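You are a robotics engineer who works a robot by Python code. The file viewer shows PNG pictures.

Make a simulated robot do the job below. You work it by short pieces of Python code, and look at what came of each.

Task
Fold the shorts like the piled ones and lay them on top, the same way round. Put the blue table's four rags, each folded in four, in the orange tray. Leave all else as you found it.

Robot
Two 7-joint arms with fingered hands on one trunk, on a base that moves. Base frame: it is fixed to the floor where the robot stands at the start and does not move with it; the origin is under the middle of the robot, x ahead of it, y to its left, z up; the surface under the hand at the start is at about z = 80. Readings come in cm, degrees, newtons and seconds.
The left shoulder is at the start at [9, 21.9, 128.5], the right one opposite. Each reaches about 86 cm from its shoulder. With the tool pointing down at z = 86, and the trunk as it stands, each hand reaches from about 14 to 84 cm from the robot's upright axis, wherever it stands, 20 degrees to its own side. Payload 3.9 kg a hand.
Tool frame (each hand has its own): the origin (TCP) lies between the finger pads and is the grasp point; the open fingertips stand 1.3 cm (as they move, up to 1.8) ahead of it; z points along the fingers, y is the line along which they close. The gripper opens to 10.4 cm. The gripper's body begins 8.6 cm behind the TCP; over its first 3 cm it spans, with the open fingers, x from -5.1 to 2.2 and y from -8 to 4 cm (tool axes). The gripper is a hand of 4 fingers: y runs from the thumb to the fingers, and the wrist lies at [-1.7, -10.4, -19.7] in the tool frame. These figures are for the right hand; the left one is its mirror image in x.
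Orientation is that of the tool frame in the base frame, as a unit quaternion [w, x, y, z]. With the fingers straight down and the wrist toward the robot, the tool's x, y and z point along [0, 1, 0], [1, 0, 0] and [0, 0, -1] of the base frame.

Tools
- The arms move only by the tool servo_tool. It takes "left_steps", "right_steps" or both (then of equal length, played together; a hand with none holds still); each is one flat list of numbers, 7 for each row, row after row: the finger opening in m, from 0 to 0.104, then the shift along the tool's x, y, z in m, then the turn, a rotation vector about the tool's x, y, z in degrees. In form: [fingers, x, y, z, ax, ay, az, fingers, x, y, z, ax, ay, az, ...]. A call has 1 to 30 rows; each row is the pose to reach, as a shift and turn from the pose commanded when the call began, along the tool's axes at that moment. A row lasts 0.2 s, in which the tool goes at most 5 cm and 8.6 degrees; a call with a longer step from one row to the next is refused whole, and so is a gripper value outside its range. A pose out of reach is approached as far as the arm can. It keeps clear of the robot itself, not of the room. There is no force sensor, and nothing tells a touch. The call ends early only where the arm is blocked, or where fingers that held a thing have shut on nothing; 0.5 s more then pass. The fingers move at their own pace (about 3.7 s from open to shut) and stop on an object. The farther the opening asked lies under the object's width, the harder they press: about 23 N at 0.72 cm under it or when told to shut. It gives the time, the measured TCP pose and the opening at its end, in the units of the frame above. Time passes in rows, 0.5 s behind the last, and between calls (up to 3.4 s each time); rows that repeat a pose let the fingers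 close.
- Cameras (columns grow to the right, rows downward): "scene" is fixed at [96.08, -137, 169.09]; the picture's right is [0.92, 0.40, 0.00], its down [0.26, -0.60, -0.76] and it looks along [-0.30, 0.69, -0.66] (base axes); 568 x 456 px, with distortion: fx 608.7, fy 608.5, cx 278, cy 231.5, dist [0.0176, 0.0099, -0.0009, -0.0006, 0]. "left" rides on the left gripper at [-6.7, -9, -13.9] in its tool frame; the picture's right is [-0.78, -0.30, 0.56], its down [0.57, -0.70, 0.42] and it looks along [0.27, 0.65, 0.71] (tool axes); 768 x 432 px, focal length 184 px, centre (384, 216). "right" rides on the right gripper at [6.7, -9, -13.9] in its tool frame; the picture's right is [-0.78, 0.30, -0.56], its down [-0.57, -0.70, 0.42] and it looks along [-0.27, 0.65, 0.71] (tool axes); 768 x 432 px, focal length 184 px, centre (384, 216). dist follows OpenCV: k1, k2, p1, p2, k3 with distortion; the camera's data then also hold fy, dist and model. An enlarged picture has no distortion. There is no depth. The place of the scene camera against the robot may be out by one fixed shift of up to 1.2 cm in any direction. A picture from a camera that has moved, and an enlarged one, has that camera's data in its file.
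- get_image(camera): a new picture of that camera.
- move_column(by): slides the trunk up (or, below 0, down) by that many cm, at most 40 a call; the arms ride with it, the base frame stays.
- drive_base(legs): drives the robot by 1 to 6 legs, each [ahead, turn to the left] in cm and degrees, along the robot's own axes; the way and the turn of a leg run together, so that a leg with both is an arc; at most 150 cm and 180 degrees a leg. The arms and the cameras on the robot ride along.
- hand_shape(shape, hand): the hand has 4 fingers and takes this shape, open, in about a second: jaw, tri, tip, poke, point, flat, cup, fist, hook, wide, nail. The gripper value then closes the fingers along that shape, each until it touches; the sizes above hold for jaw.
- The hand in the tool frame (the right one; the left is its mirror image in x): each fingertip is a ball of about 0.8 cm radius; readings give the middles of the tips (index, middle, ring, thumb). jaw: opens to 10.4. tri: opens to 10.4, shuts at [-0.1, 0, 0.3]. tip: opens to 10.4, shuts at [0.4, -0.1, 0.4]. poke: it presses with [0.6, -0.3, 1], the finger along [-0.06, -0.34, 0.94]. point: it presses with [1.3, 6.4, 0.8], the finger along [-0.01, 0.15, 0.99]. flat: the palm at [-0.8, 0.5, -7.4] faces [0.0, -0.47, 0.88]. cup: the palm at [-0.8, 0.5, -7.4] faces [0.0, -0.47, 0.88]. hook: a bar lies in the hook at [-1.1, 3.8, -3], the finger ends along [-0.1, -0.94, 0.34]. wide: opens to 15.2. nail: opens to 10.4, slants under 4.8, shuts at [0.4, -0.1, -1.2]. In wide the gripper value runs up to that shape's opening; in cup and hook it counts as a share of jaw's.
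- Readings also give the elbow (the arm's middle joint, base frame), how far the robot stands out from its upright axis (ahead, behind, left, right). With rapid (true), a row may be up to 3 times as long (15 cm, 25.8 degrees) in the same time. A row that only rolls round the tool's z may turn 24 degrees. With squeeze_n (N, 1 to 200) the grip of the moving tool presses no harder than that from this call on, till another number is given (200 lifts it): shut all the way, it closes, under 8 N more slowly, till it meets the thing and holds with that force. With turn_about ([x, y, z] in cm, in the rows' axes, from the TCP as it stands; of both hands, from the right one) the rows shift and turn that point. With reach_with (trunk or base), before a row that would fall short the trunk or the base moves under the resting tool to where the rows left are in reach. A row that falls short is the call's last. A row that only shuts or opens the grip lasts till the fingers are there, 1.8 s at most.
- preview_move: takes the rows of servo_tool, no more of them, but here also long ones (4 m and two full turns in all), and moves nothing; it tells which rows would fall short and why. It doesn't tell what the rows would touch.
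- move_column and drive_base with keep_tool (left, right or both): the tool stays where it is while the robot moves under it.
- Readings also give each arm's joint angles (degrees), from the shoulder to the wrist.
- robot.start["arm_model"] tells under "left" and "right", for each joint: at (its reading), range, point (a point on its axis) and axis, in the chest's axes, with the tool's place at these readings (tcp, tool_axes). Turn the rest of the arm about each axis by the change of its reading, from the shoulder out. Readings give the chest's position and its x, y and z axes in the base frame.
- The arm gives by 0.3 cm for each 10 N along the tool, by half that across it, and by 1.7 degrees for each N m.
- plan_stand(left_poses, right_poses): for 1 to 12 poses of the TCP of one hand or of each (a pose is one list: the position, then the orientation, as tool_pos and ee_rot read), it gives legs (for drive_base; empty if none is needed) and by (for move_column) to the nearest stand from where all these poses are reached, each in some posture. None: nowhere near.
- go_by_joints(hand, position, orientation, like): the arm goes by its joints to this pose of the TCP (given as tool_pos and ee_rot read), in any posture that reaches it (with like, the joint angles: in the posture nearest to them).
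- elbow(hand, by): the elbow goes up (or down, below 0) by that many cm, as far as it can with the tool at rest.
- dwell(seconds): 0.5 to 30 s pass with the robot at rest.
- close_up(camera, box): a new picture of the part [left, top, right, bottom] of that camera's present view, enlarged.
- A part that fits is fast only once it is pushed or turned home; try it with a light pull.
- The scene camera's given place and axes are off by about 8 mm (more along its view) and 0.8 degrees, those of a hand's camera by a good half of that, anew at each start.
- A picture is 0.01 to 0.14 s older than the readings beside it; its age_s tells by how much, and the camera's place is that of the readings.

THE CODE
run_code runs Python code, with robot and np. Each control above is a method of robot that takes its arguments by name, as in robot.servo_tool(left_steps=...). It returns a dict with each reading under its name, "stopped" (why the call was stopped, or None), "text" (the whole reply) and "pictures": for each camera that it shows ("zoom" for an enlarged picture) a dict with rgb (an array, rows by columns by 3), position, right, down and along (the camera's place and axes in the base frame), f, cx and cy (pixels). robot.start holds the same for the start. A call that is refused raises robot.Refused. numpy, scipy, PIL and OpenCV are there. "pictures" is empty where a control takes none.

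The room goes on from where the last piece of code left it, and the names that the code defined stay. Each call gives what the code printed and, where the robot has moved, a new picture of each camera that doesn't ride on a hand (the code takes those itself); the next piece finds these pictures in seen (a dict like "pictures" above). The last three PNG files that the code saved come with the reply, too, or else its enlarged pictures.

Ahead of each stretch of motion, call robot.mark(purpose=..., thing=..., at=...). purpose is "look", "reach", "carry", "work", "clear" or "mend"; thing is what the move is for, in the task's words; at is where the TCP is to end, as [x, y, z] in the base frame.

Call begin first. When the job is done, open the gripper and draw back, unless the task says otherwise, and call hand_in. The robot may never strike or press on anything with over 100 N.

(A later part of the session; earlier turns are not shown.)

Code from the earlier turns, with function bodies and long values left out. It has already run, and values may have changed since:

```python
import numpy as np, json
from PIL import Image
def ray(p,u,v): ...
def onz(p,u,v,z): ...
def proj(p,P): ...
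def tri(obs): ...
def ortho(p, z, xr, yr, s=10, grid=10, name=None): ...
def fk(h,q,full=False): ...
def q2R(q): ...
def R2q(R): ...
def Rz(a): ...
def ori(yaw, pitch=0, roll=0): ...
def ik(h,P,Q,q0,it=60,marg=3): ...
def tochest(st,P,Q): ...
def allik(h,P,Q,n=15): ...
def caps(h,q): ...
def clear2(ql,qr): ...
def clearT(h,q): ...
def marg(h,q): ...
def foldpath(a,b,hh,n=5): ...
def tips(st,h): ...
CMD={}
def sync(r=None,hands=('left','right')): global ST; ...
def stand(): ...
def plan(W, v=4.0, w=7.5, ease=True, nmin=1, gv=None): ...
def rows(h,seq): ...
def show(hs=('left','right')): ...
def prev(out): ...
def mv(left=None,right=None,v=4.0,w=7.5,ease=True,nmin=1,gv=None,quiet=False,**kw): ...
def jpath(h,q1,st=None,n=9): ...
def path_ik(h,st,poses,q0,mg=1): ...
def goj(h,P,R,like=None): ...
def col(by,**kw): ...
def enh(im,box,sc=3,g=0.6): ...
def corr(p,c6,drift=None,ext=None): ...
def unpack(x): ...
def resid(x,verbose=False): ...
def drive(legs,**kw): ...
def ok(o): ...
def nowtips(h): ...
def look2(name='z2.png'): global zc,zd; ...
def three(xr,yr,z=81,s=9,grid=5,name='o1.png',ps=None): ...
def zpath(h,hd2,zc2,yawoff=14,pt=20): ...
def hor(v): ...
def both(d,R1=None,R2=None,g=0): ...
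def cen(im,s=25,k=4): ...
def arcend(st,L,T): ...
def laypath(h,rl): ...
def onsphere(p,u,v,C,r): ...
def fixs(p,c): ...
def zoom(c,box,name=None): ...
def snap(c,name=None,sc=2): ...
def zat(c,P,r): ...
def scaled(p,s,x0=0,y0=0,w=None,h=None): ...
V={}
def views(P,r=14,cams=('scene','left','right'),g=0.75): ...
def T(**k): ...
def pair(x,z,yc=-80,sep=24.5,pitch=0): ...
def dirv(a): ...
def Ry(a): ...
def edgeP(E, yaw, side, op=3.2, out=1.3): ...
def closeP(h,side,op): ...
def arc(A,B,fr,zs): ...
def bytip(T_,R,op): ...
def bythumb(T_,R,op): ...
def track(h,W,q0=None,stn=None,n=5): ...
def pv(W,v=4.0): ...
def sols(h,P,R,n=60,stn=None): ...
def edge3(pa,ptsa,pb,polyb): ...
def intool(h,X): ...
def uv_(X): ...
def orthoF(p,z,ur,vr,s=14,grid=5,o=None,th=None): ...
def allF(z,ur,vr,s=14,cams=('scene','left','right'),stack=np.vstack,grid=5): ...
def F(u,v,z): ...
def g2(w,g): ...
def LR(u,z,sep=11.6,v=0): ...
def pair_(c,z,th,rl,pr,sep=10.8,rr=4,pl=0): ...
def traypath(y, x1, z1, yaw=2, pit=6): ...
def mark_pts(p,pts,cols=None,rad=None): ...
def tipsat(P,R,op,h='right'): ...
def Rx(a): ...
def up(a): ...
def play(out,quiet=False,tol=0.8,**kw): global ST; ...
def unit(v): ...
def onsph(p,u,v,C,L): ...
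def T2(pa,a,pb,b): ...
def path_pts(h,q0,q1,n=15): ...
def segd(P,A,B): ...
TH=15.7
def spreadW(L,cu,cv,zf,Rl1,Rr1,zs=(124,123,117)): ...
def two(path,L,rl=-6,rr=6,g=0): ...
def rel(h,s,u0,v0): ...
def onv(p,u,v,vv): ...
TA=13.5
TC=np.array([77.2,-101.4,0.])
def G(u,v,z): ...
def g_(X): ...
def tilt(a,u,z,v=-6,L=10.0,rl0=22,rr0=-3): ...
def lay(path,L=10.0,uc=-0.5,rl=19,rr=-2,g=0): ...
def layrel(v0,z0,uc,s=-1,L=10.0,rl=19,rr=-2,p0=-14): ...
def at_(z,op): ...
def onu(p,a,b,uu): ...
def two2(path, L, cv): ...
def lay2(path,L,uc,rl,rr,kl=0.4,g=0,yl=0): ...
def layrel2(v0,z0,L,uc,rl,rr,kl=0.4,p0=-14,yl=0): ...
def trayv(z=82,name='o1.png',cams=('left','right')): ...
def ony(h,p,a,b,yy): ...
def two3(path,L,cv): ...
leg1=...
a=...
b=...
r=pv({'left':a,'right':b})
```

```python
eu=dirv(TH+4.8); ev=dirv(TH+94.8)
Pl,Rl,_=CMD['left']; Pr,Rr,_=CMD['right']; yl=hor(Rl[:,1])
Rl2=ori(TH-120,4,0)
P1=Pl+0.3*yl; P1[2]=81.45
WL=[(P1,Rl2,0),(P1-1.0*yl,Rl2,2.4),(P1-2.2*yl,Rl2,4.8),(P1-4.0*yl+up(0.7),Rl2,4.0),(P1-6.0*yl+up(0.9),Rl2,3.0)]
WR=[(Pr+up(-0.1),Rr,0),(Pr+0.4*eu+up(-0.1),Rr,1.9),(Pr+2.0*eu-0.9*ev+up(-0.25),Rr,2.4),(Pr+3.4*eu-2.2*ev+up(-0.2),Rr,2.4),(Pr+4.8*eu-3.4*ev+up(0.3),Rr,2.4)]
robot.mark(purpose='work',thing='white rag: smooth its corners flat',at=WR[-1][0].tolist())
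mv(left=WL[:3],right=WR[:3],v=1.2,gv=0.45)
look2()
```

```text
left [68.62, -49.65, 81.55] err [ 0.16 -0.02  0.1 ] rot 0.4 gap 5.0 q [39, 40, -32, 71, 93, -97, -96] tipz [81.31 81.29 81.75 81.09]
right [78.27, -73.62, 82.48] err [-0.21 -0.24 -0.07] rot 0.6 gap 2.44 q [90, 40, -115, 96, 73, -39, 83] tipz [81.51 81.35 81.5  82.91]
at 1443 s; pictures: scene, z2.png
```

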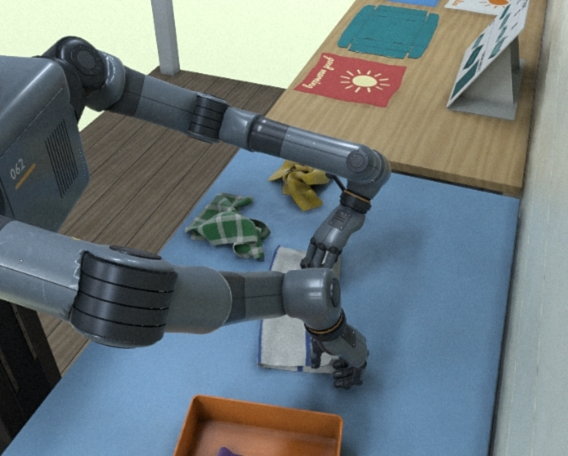

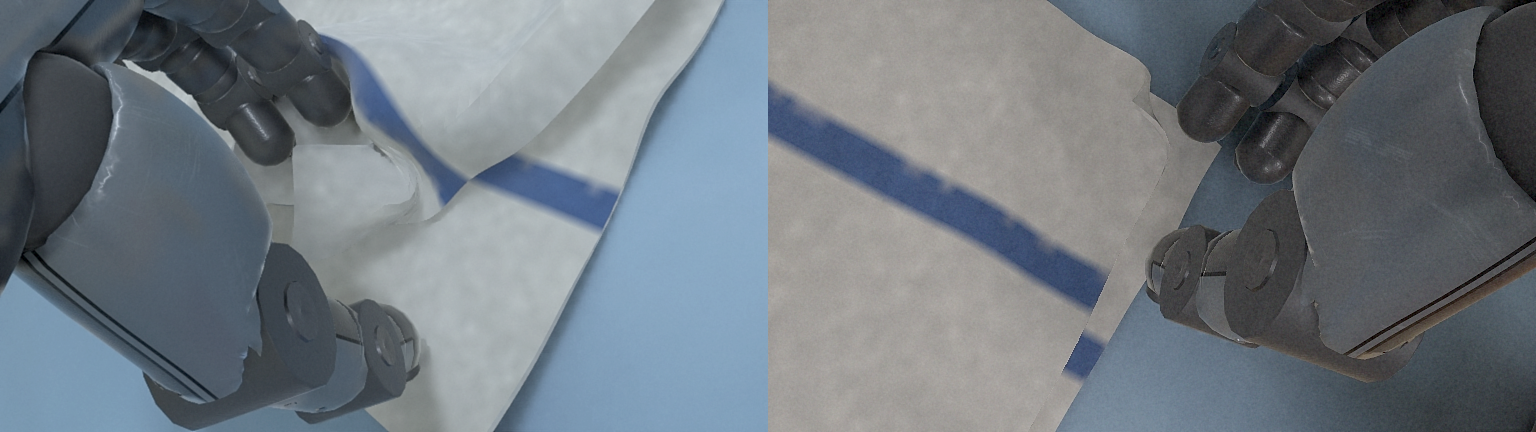

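```python
allF(80.6,(36,64),(-9,33),s=18)
views(F(53,23,81),r=7,g=1.0,cams=('left','right'))
```

```text
at 1443 s; pictures: o1.png, vl.png, vr.png
```

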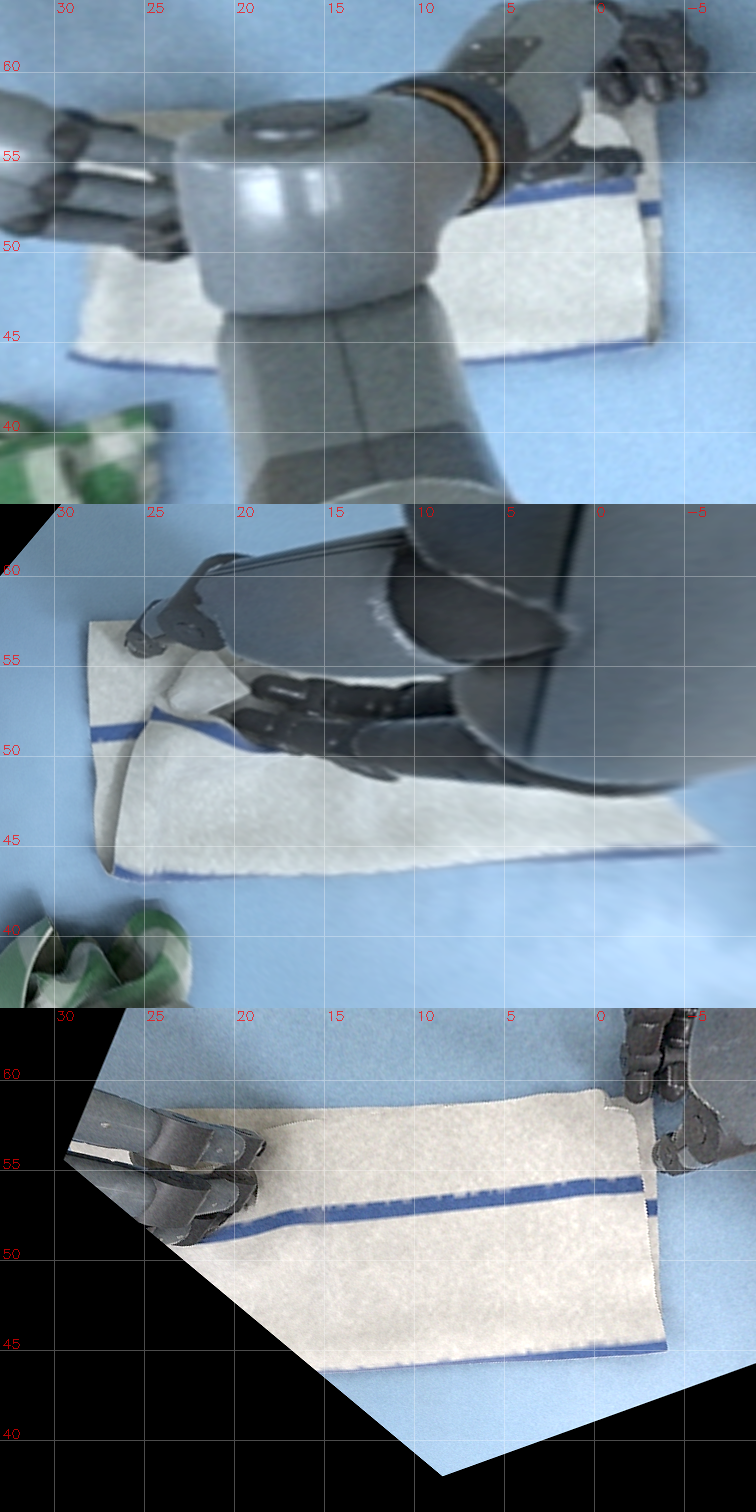

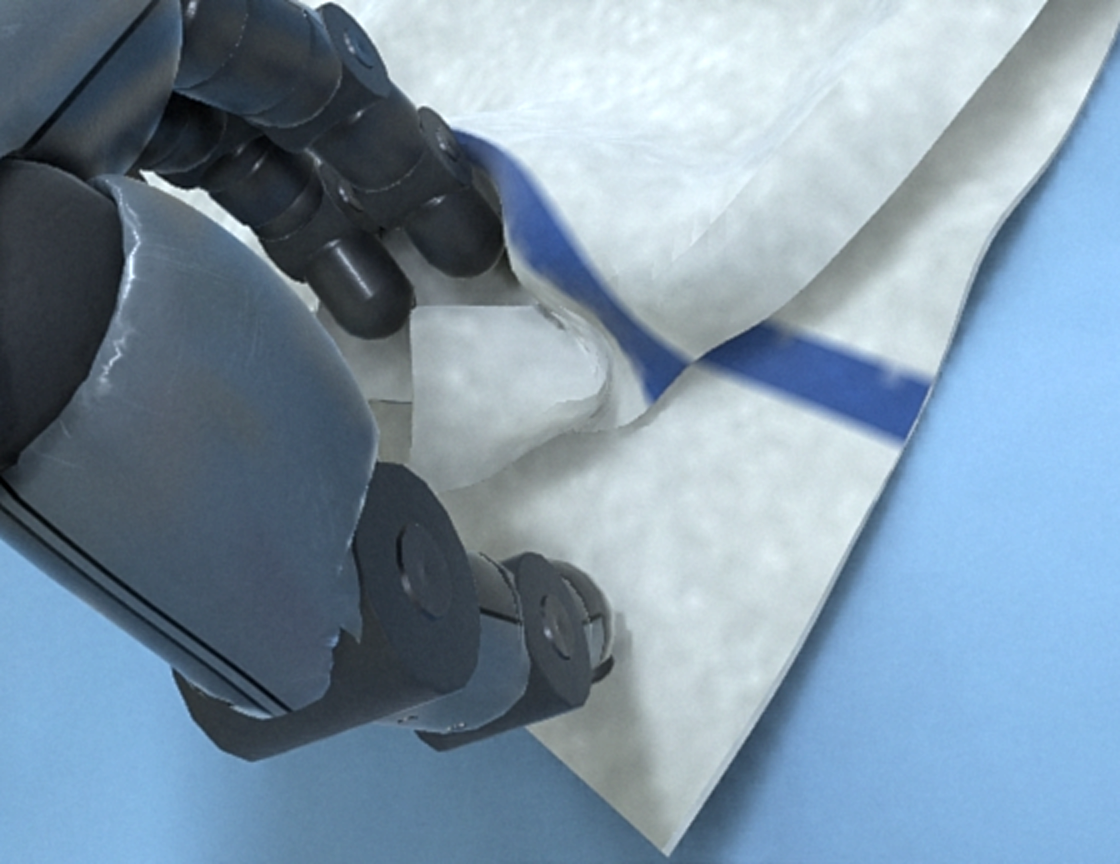

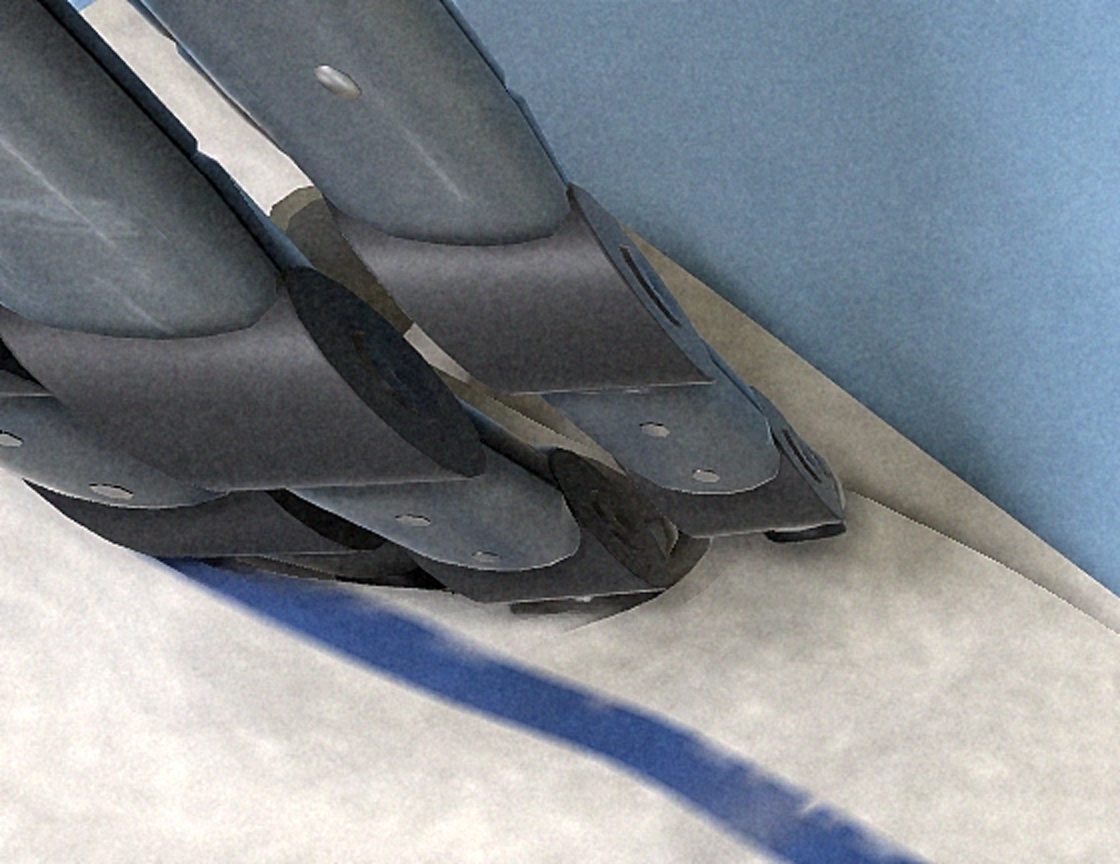

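```python
robot.mark(purpose='mend',thing='white rag: draw its top corner out',at=(CMD['left'][0]-1.6*yl).tolist())
P,R,_=CMD['left']; Tt=P+R@np.array([0,-3.3,0.3]); print(uv_(Tt))
R3=ori(TH-120,7,0)
Pr,Rr,_=CMD['right']
mv(left=[bythumb(Tt+up(0.05),R3,1.8)],right=[(Pr+1.5*eu-1.5*ev+up(4),Rr,3)],gv=0.4,v=1.0)
views(F(54,24,81),r=7,g=1.0,cams=('left',))
```

```text
[56.  25.2 80.9]
left [69.01, -48.06, 81.4] err [ 0.15  0.   -0.08] rot 0.2 gap 1.4 q [42, 38, -32, 62, 95, -99, -101] tipz [81.25 81.42 81.52 81.61]
right [80.24, -74.46, 86.48] err [-0.17 -0.2  -0.07] rot 0.7 gap 2.96 q [94, 43, -113, 96, 81, -41, 75] tipz [85.42 85.24 85.39 86.95]
at 1445 s; pictures: scene, vl.png
```

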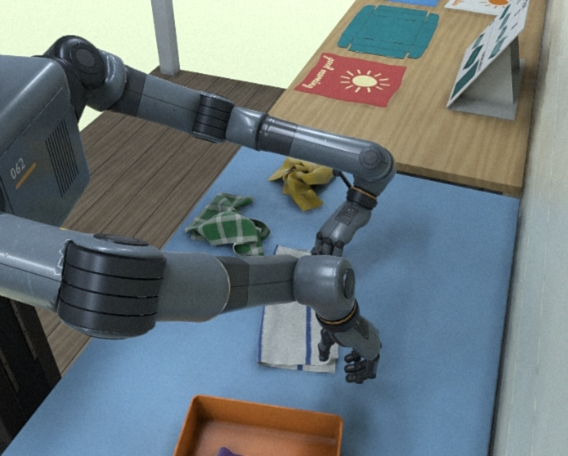

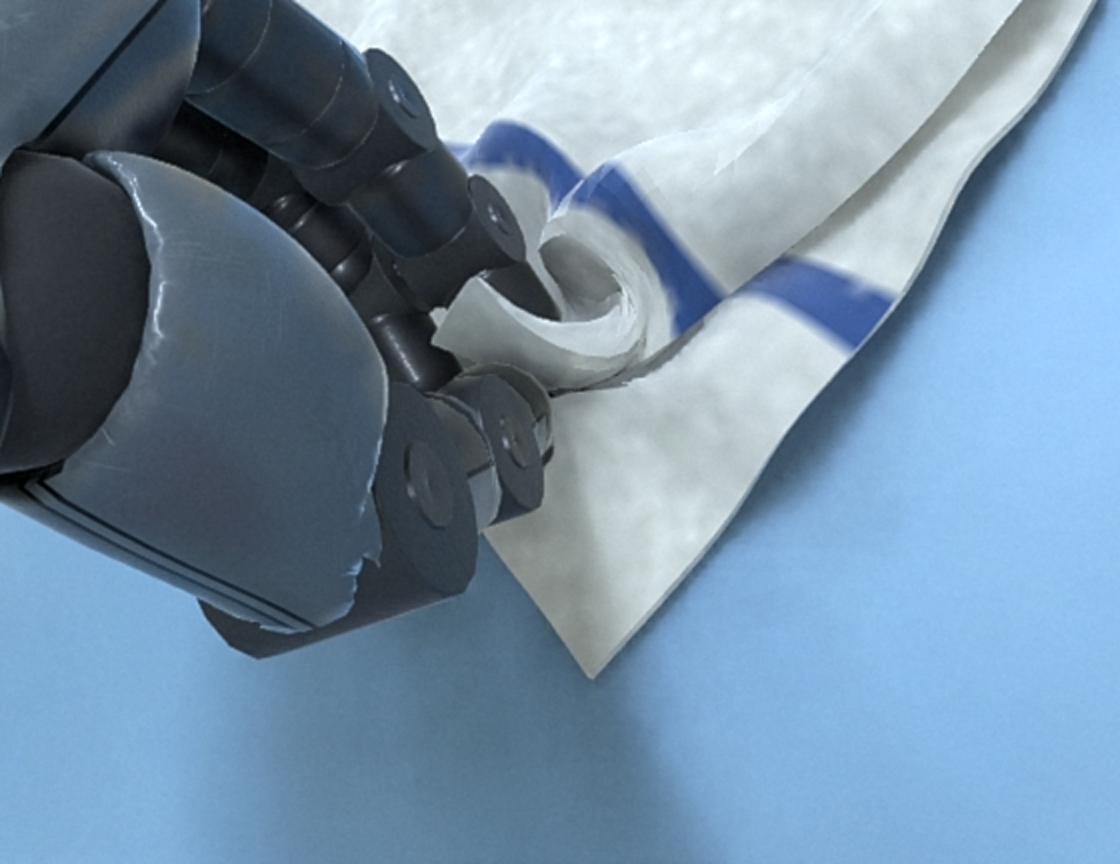

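```python
mv(left=[(None,None,0),(None,None,0)],gv=0.5)
R4=ori(TH-122,9,0)
mv(left=[(F(55.6,23.9,84.8),R4,0),(F(56.0,24.5,83.2),R4,0)],v=1.2)
views(F(54,24,81),r=7,g=1.0,cams=('left',)); allF(80.6,(36,64),(-9,33),s=18)
```

```text
left [69.0, -48.03, 81.4] err [ 0.14  0.03 -0.08] rot 0.2 gap 0.44 q [42, 38, -32, 62, 95, -99, -101] tipz [81.1  81.22 81.42 81.46]
left [69.66, -47.14, 83.18] err [ 0.18  0.02 -0.02] rot 0.3 gap 0.44 q [46, 38, -31, 57, 96, -103, -104] tipz [82.92 83.01 83.28 83.24]
at 1451 s; pictures: scene, vl.png, o1.png
```

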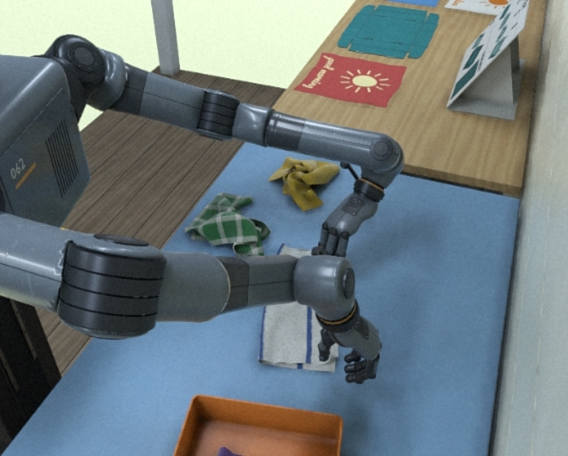

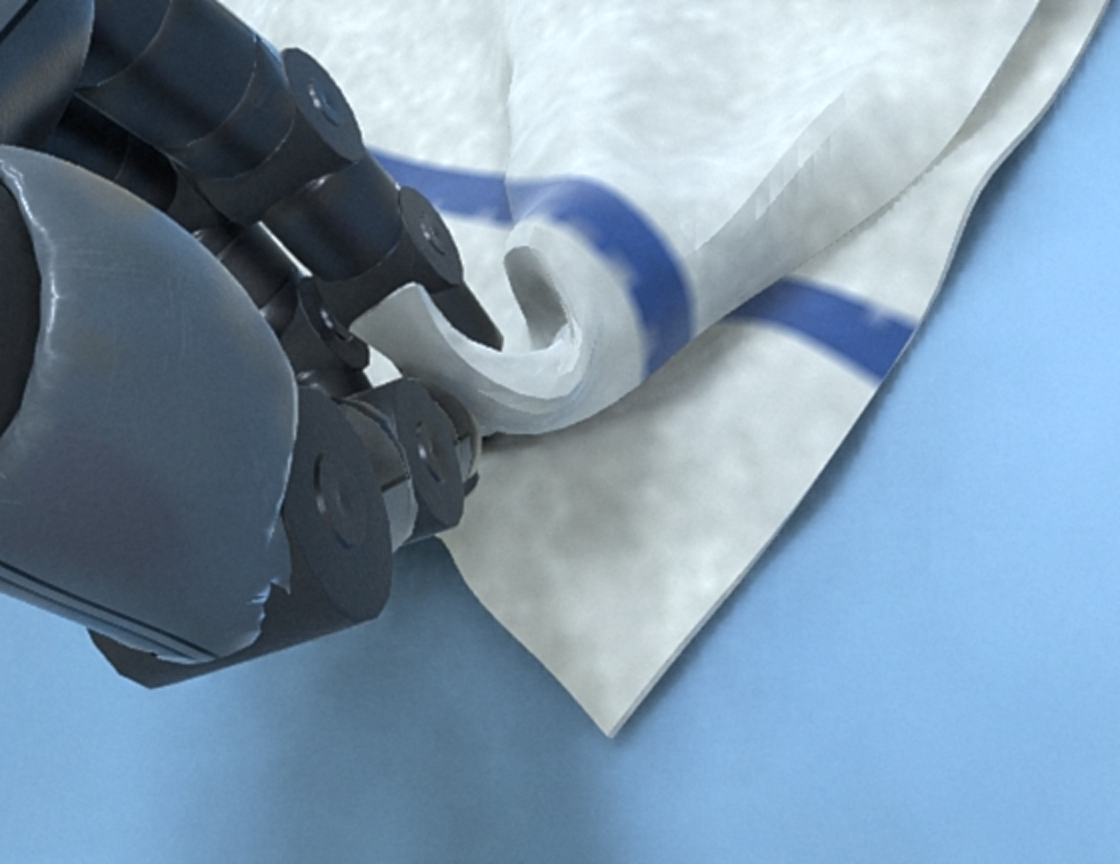

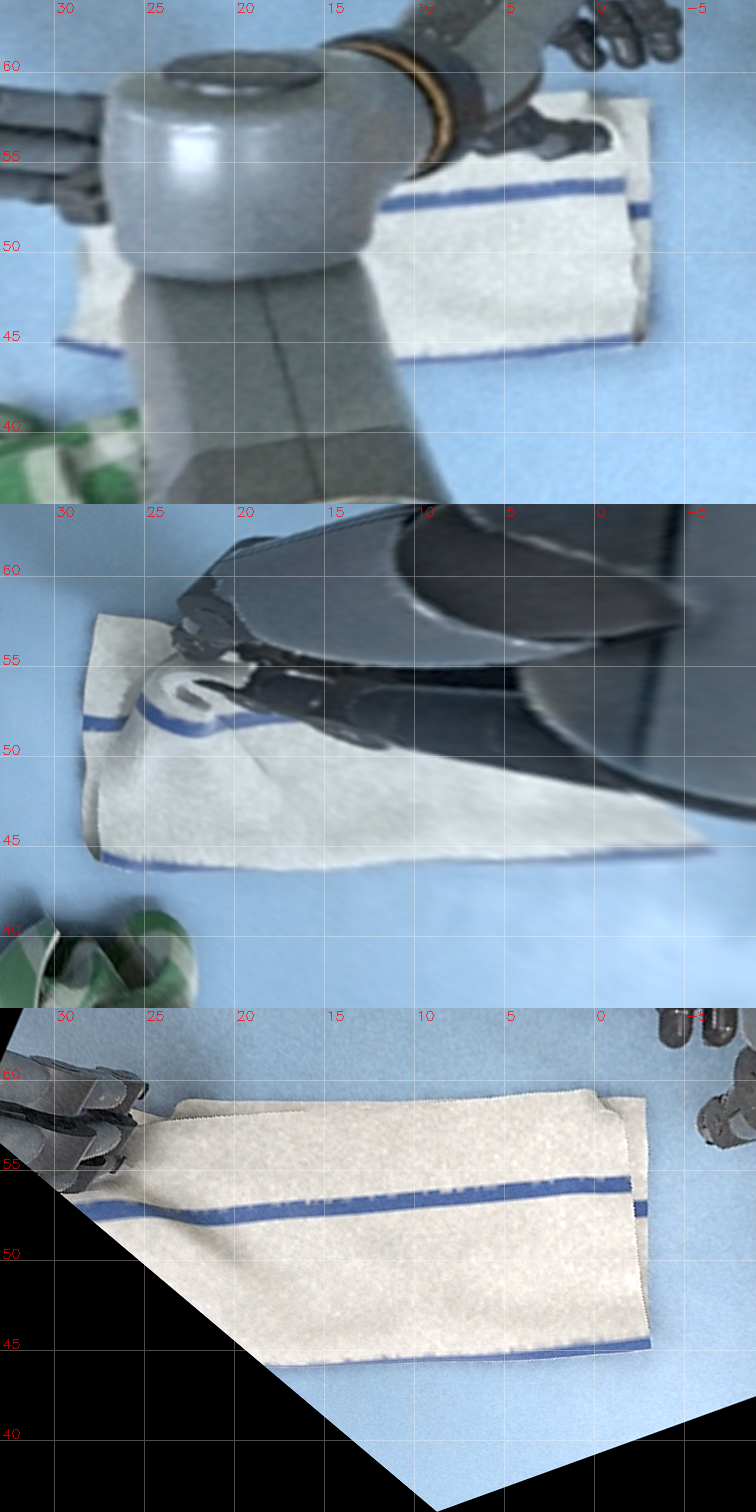

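```python
P,R,_=CMD['left']; yl=hor(R[:,1]); R5=ori(TH-118,0,0)
WL=[(P-0.9*yl+up(-0.4),R,2.0),(P-2.8*yl+up(-0.9),R5,2.6),(P-4.6*yl+up(-0.6),R5,2.6)]
WL2=[(F(57,27,88),ori(TH-108,0,0),3.5),(F(50,18,90),ori(TH-95,2,1),6.4),(F(45.6,11.5,88),ori(TH-88,3,1),6.4)]
Pr,Rr,_=CMD['right']
WR2=[(F(58,-2,90),ori(TH+30,-10,4),4.5),(F(57.5,5,91),ori(TH+62,-3,2),6.4),(F(56.4,13,88),ori(TH+92,3,1),6.4)]
track('left',WL+WL2); track('right',WR2)
robot.mark(purpose='clear',thing='white rag: let go of the corner',at=WL[-1][0].tolist())
mv(left=WL,v=1.3,quiet=True)
robot.mark(purpose='reach',thing='white rag: middle of the strip',at=WR2[-1][0].tolist())
mv(left=WL2,right=WR2)
allF(80.6,(36,64),(-9,33),s=18)
```

```text
left [ 70. -46.  83.] [  53   43  -48   52  110  -97 -109] 0.0
left [ 70. -44.  82.] [  52   48  -52   62  107  -88 -102] 0.0
left [ 71. -43.  83.] [  54   47  -52   56  108  -90 -106] 0.0
left [ 70. -44.  88.] [ 50  58 -48  76 111 -85 -88] 0.0
left [ 65. -55.  90.] [ 36  67 -42 109 105 -66 -59] 0.0
left [ 63. -62.  88.] [ 30  65 -44 122  90 -57 -40] 0.0
right [ 79. -72.  90.] [ 76  50 -88 104  63 -49  52] 0.0
right [ 76. -66.  91.] [ 71  41 -78  97  75 -46  11] 0.0
right [ 73. -58.  88.] [ 66  22 -66  75  92 -54 -37] 0.0
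left [63.17, -62.46, 87.89] err [ 0.18  0.03 -0.11] rot 0.5 gap 6.48 q [18, 50, -29, 121, 79, -72, -42] tipz [87.61 87.76 88.16 87.38]
right [72.66, -58.37, 87.88] err [-0.32 -0.25 -0.12] rot 0.3 gap 6.28 q [81, 26, -86, 76, 114, -41, -41] tipz [87.68 87.73 88.03 87.44]
at 1456 s; pictures: scene, o1.png
```

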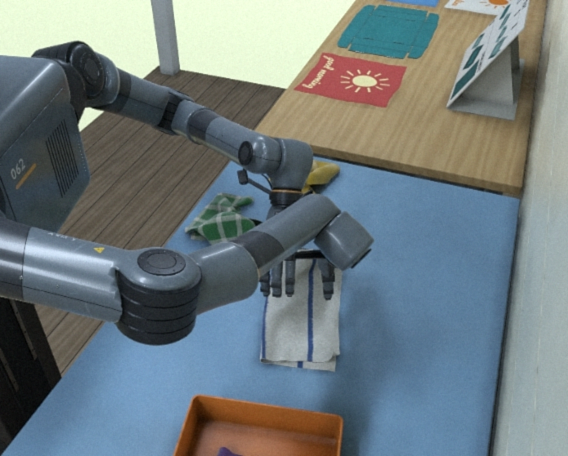

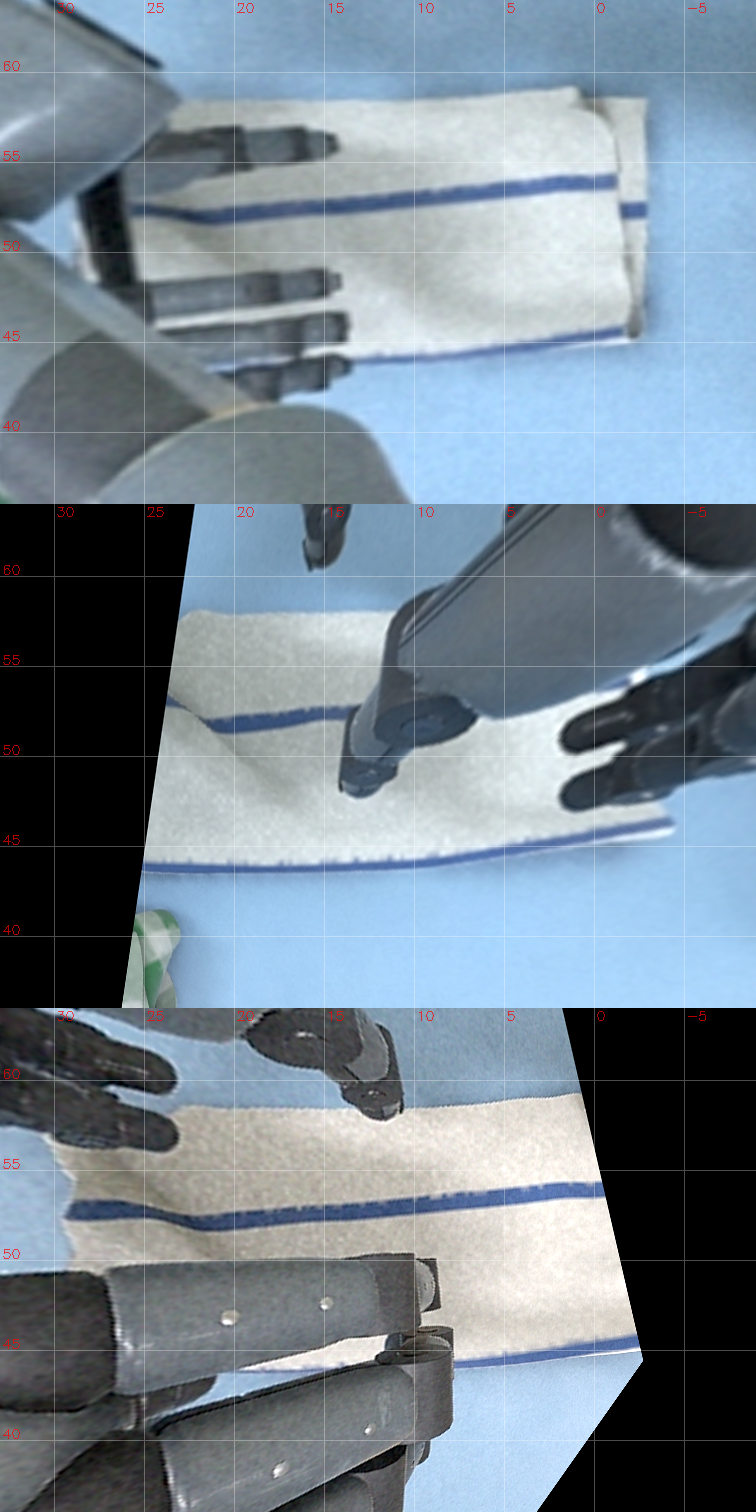

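```python
Rl=ori(TH-88,3,1); Rr=ori(TH+92,3,1)
mv(left=[(F(45.7,12.6,83.5),Rl,6.4),(F(45.7,12.6,81.2),Rl,6.4)],right=[(F(56.4,14.4,83.5),Rr,6.4),(F(56.4,14.4,81.45),Rr,6.4)],v=2.0)
look2()
```

```text
left [62.93, -61.45, 81.45] err [ 0.14 -0.05  0.25] rot 0.7 gap 6.48 q [15, 48, -32, 114, 76, -67, -49] tipz [81.15 81.3  81.71 80.96]
right [72.17, -56.97, 81.75] err [-0.43 -0.19  0.3 ] rot 0.2 gap 6.28 q [75, 17, -86, 64, 113, -40, -47] tipz [81.53 81.58 81.88 81.2 ]
at 1458 s; pictures: scene, z2.png
```

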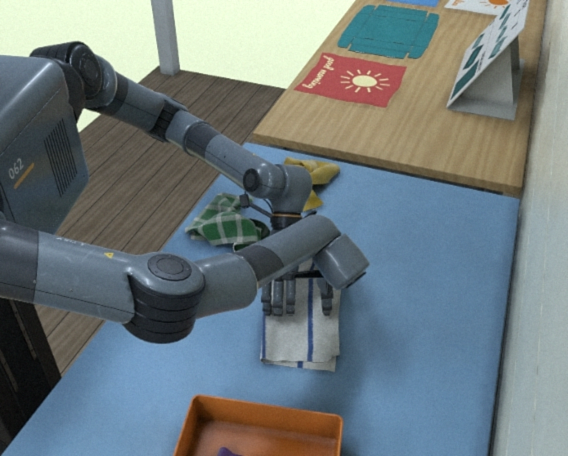

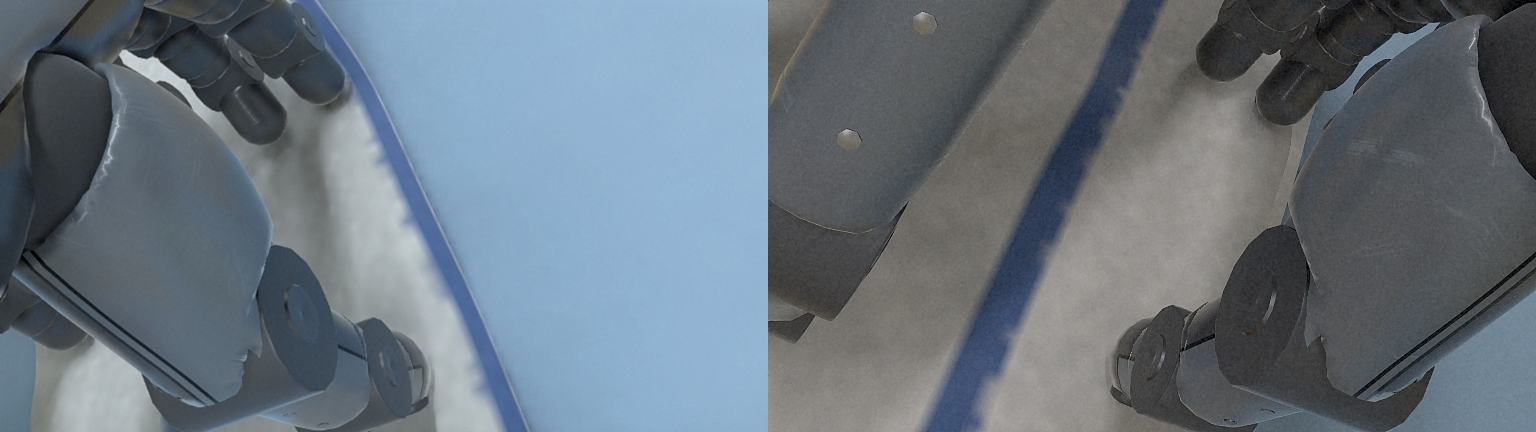

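```python
robot.mark(purpose='work',thing='white rag: second fold',at=F(56,10,98).tolist())
mv(left=[(None,None,0),(None,None,0)],right=[(None,None,0),(None,None,0)],gv=0.35)
look2(); allF(80.6,(36,64),(-9,33),s=18)
```

```text
left [62.93, -61.37, 81.24] err [0.14 0.03 0.04] rot 0.3 gap 0.8 q [15, 48, -32, 114, 76, -67, -49] tipz [80.99 81.01 81.37 81.07]
right [72.15, -56.97, 81.59] err [-0.45 -0.19  0.14] rot 0.4 gap 1.12 q [75, 17, -86, 65, 113, -40, -47] tipz [81.36 81.41 81.59 81.56]
at 1466 s; pictures: scene, z2.png, o1.png
```

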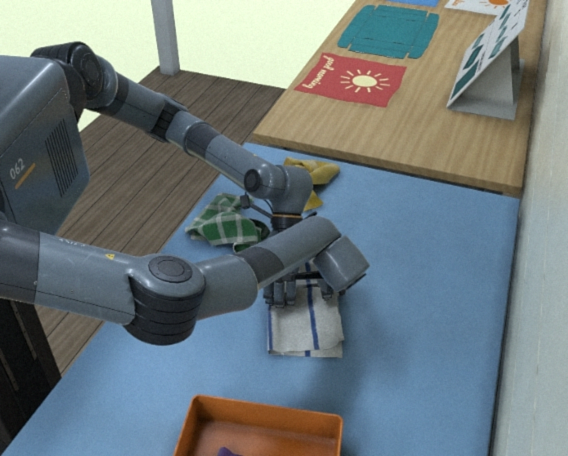

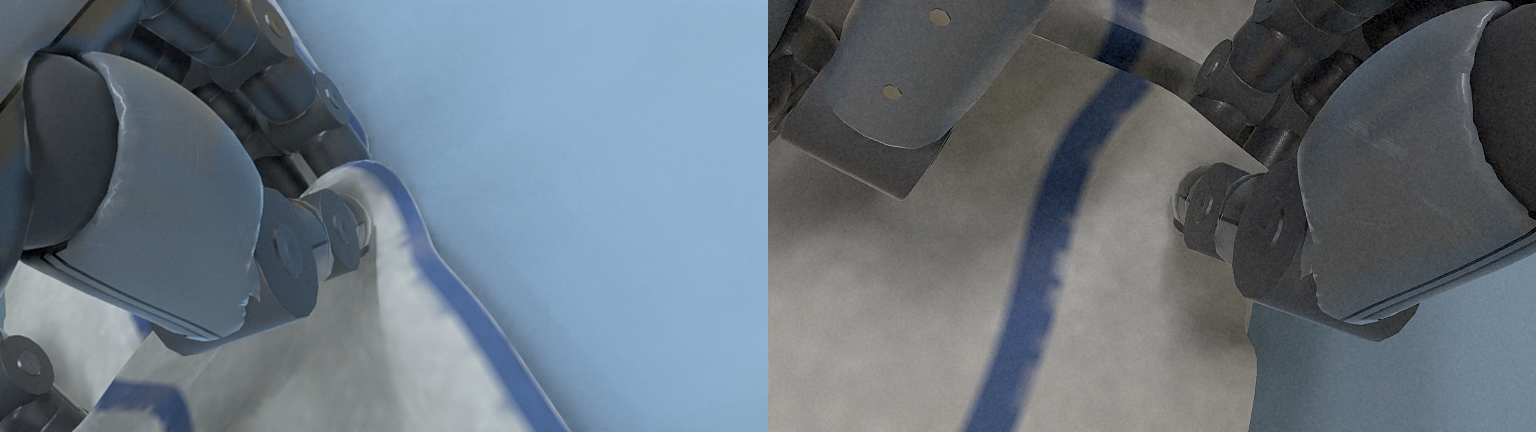

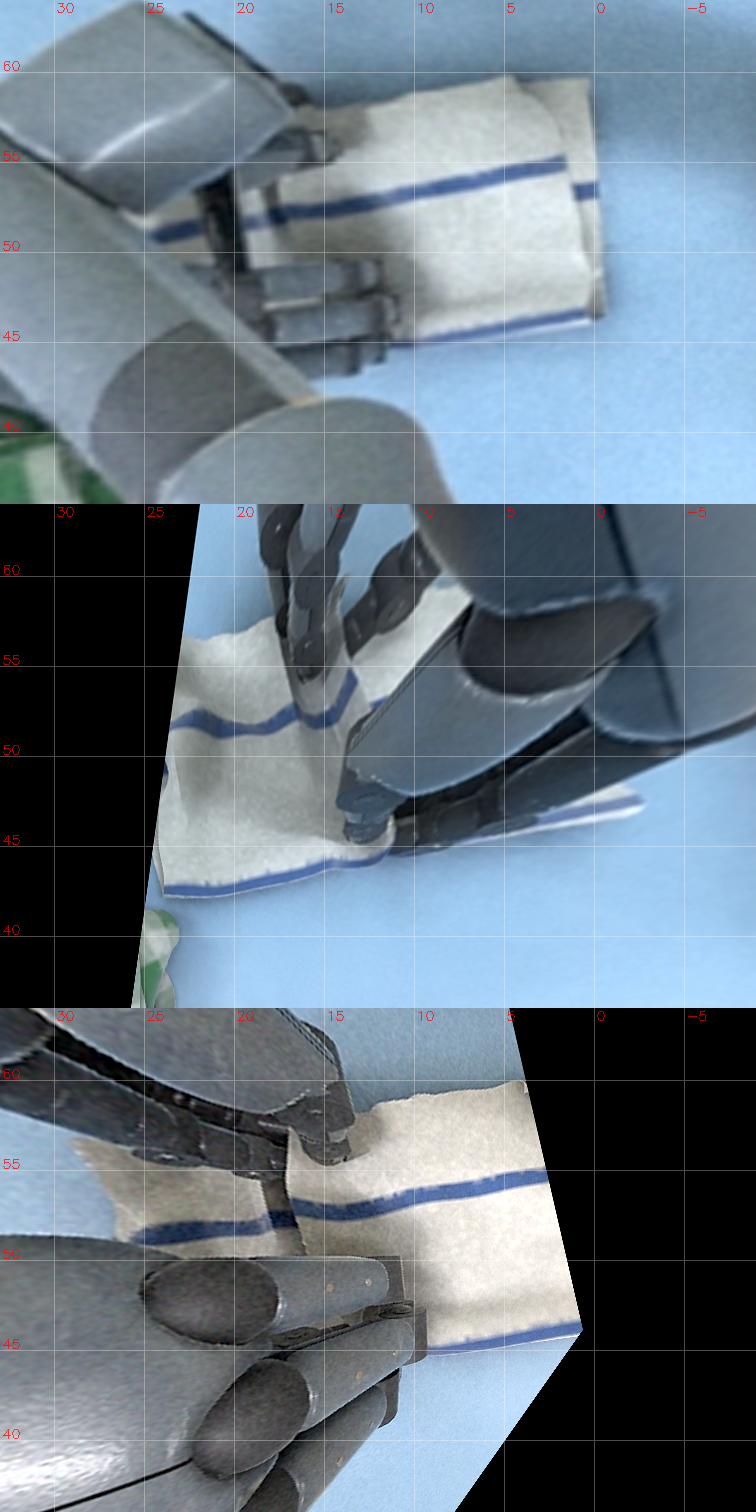

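```python
WL=[(F(45.8,12.2,88),ori(TH-86,1,2),0),(F(46,7.5,98.5),ori(TH-89,0,4),0)]
WR=[(F(56.7,13.4,88.1),ori(TH+94,1,0),0),(F(57.0,7.6,98.5),ori(TH+91,0,-3),0)]
track('left',WL); track('right',WR)
mv(left=WL,right=WR,v=2.5)
views(F(51.5,7.5,91),r=13,g=0.9)
```

```text
left [ 63. -62.  88.] [ 21  56 -33 123  80 -66 -38] 0.0
left [ 64. -66.  98.] [ 38  59 -35 128  87 -70 -26] 0.0
right [ 73. -58.  88.] [ 69  21 -68  73  94 -55 -39] 0.0
right [ 75. -63.  98.] [ 69  35 -59  91  91 -63 -29] 0.0
left [64.67, -66.24, 98.39] err [ 0.22 -0.01 -0.11] rot 0.3 gap 0.76 q [31, 49, -28, 128, 80, -81, -27] tipz [98.04 98.15 98.54 98.32]
right [74.66, -63.39, 98.36] err [-0.36 -0.23 -0.14] rot 0.8 gap 1.08 q [90, 41, -85, 92, 114, -45, -34] tipz [98.   98.16 98.51 98.37]
at 1470 s; pictures: scene, vs.png, vl.png, vr.png
```

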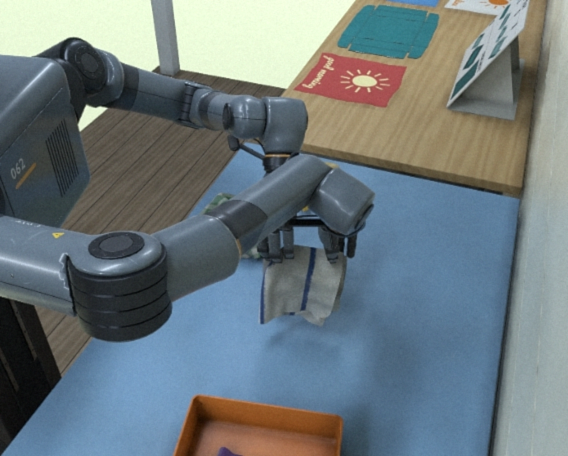

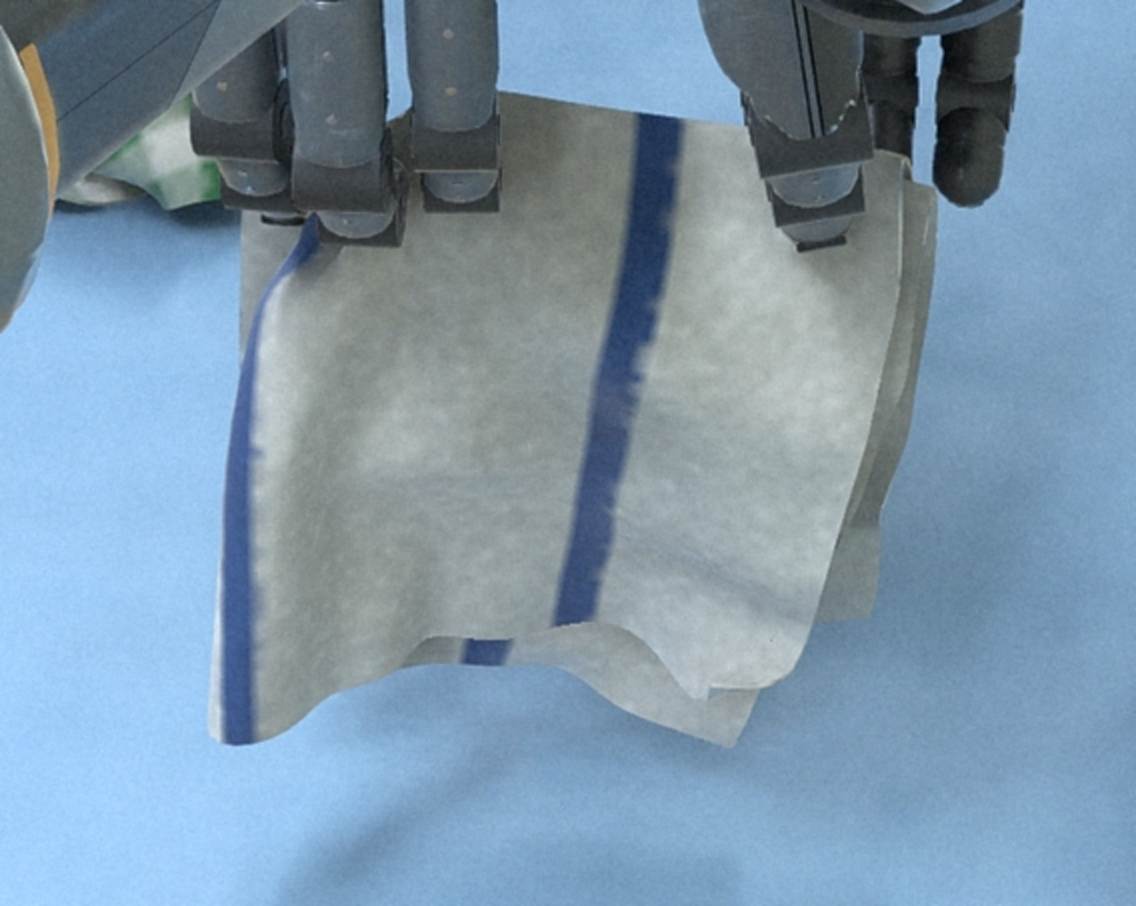

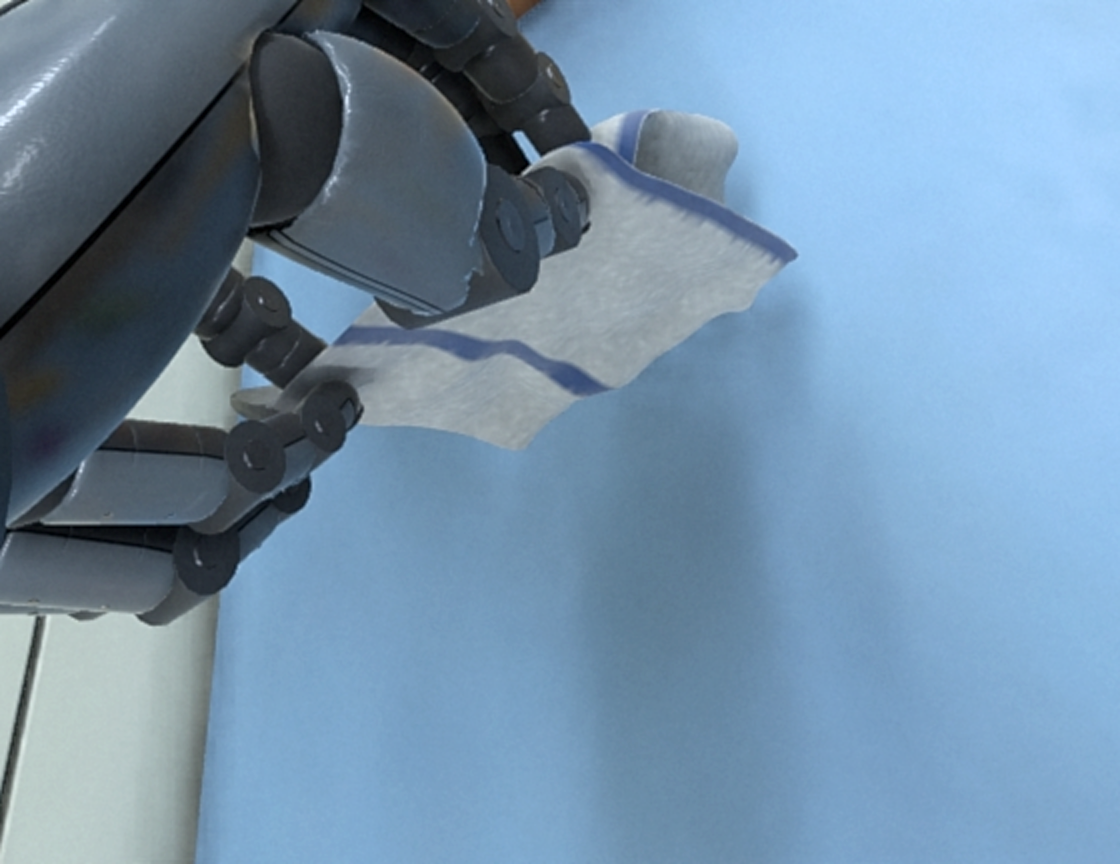

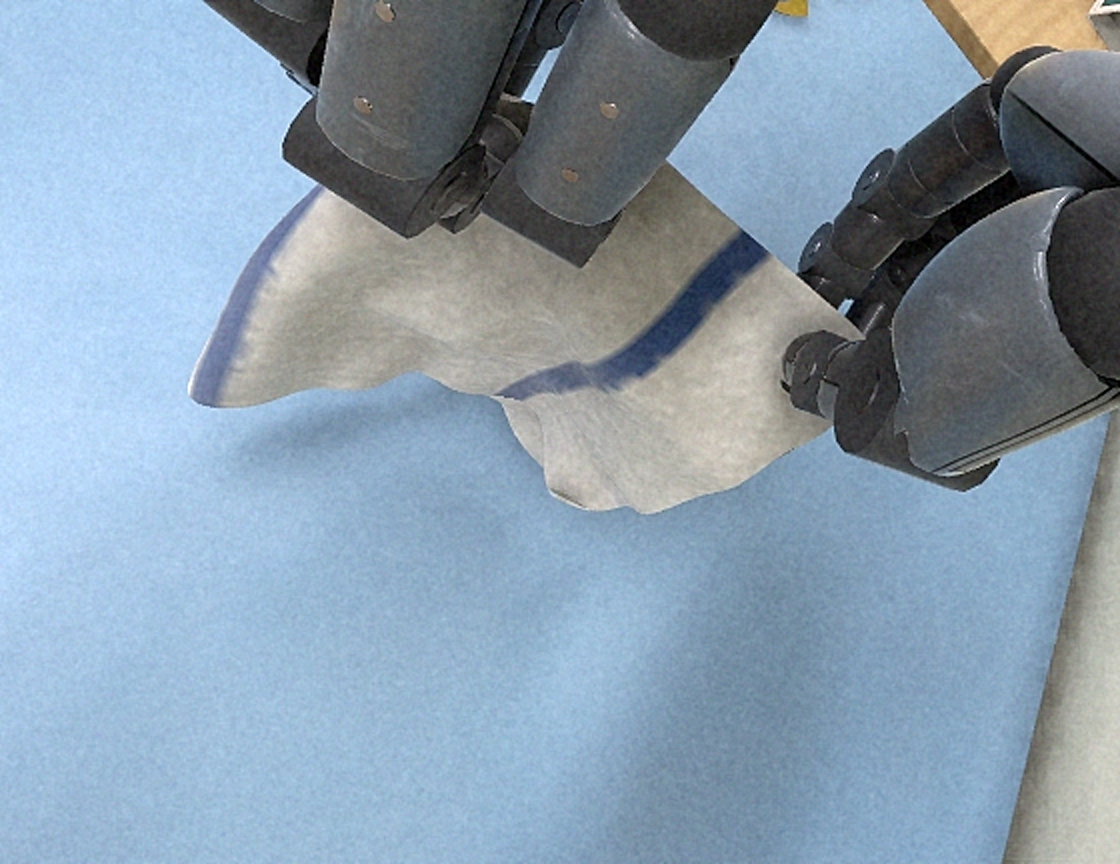

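```python
path=[(21,96.2,0),(15,95.5,-3),(10.5,94.4,-6),(6,91.8,-9),(2,88.8,-11),(-1.5,86.2,-12),(-4.3,84.7,-14)]
a,b=lay2(path,11.1,-0.6,7,-5,0.3); c,d=layrel2(-4.3,84.7,11.1,-0.6,7,-5,0.3)
track('left',a+c); r=pv({'left':a+c,'right':b+d})
```

```text
left [ 66. -82.  96.] [ 50  36 -56 123  64 -68 -10] 0.0
left [ 68. -88.  96.] [ 59  29 -65 115  62 -64  -3] 0.0
left [ 69. -93.  94.] [ 66  22 -70 107  62 -60   0] 0.0
left [ 70. -97.  92.] [ 69  14 -75  97  61 -56   2] 0.0
left [  71. -101.   89.] [ 72   6 -79  86  62 -52   2] 0.0
left [  72. -104.   86.] [ 74  -3 -82  74  64 -47   0] 0.0
left [  72. -107.   85.] [ 76 -10 -85  63  69 -44  -3] 0.0
left [  72. -107.   85.] [ 77 -11 -85  62  70 -44  -3] 0.0
left [  73. -109.   85.] [ 78 -14 -86  57  72 -41  -4] 0.0
left [  73. -111.   85.] [ 79 -16 -86  54  74 -38  -6] 0.0
left hand would fall short: row 14, 15, 16 (row 14: the arm would meet the robot's body; short by 0.6 cm and 1.0 degrees; the last pose is in reach with the trunk moved by -10.0 cm; with reach_with the robot looks for a place from which the rows are in reach)
left fingertips at the last pose, as now bent (base frame): [[72.8, -111.7, 84.4], [74.6, -111.3, 84.6], [76.3, -110.5, 85.2], [73.0, -110.0, 84.7]]
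right fingertips at the last pose, as now bent (base frame): [[82.8, -107.0, 84.7], [84.6, -106.4, 84.8], [86.6, -106.5, 85.3], [83.9, -108.4, 85.0]]
at 1470 s; pictures: scene
```

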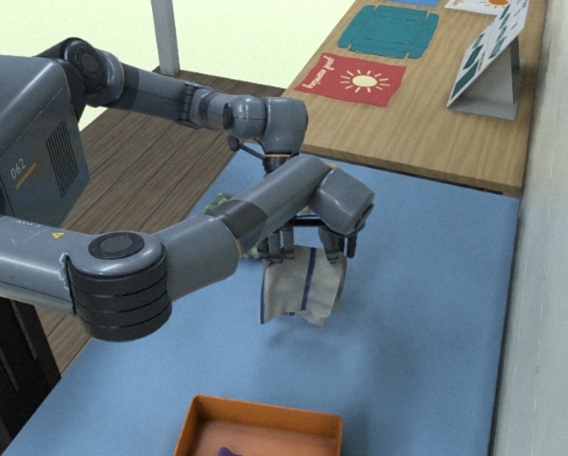

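```python
for kl,rl,v0 in [(0.0,7,-4.3),(-0.3,7,-4.3),(0.0,10,-3.8)]:
    path[-1]=(v0,84.7,-14)
    a,b=lay2(path,11.1,-0.6,rl,-5,kl); c,d=layrel2(v0,84.7,11.1,-0.6,rl,-5,kl)
    c=[(p,ori(TA-90,pp,rl),g) for (p,R,g),pp in zip(c,(max(0,-14*kl),max(3,-14*kl),6))]
    print(kl,rl,v0); r=robot.preview_move(left_steps=rows('left',[x for x in plan({'left':a+c},v=4)['left']][:30])); print(r['text'][:200])
```

```text
0.0 7 -4.3
every row is in reach
left fingertips at the last pose, as now bent (base frame): [[72.8, -111.8, 84.5], [74.6, -111.3, 84.7], [76.3, -110.4, 85.2], [73.1, -110.1, 84.6]]
-0.3 7 -4.3
every row is in reach
left fingertips at the last pose, as now bent (base frame): [[72.8, -111.8, 84.5], [74.6, -111.3, 84.7], [76.3, -110.4, 85.2], [73.1, -110.1, 84.6]]
0.0 10 -3.8
every row is in reach
left fingertips at the last pose, as now bent (base frame): [[72.7, -111.3, 84.5], [74.5, -110.8, 84.8], [76.1, -110.0, 85.4], [72.9, -109.6, 84.6]]
at 1470 s; pictures: scene
```

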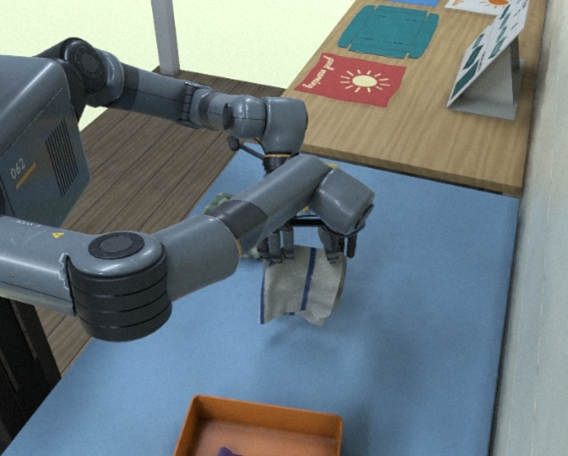

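```python
path[-1]=(-4.2,84.7,-14)
a,b=lay2(path,11.1,-0.5,7,-5,0.0)
robot.mark(purpose='carry',thing='white rag into the orange tray',at=b[-1][0].tolist())
mv(left=a,right=b,v=2.5)
zc=zoom('left',[250,200,520,432])
im=orthoF(zc,83,(-14,14),(-12,14),s=30,grid=5,o=TC,th=TA); Image.fromarray(im).save('o1.png')
views(G(0,3,83),r=11,g=0.8,cams=('left','right'))
```

```text
left [72.73, -106.71, 84.38] err [ 0.43  0.19 -0.32] rot 0.5 gap 0.72 q [67, -9, -78, 65, 60, -46, -6] tipz [83.98 84.2  84.76 84.23]
right [82.95, -104.58, 84.51] err [-0.14 -0.27 -0.19] rot 0.9 gap 1.04 q [49, 75, -68, 74, 148, -66, -105] tipz [84.45 84.53 84.96 84.44]
at 1475 s; pictures: scene, o1.png, vl.png, vr.png
```

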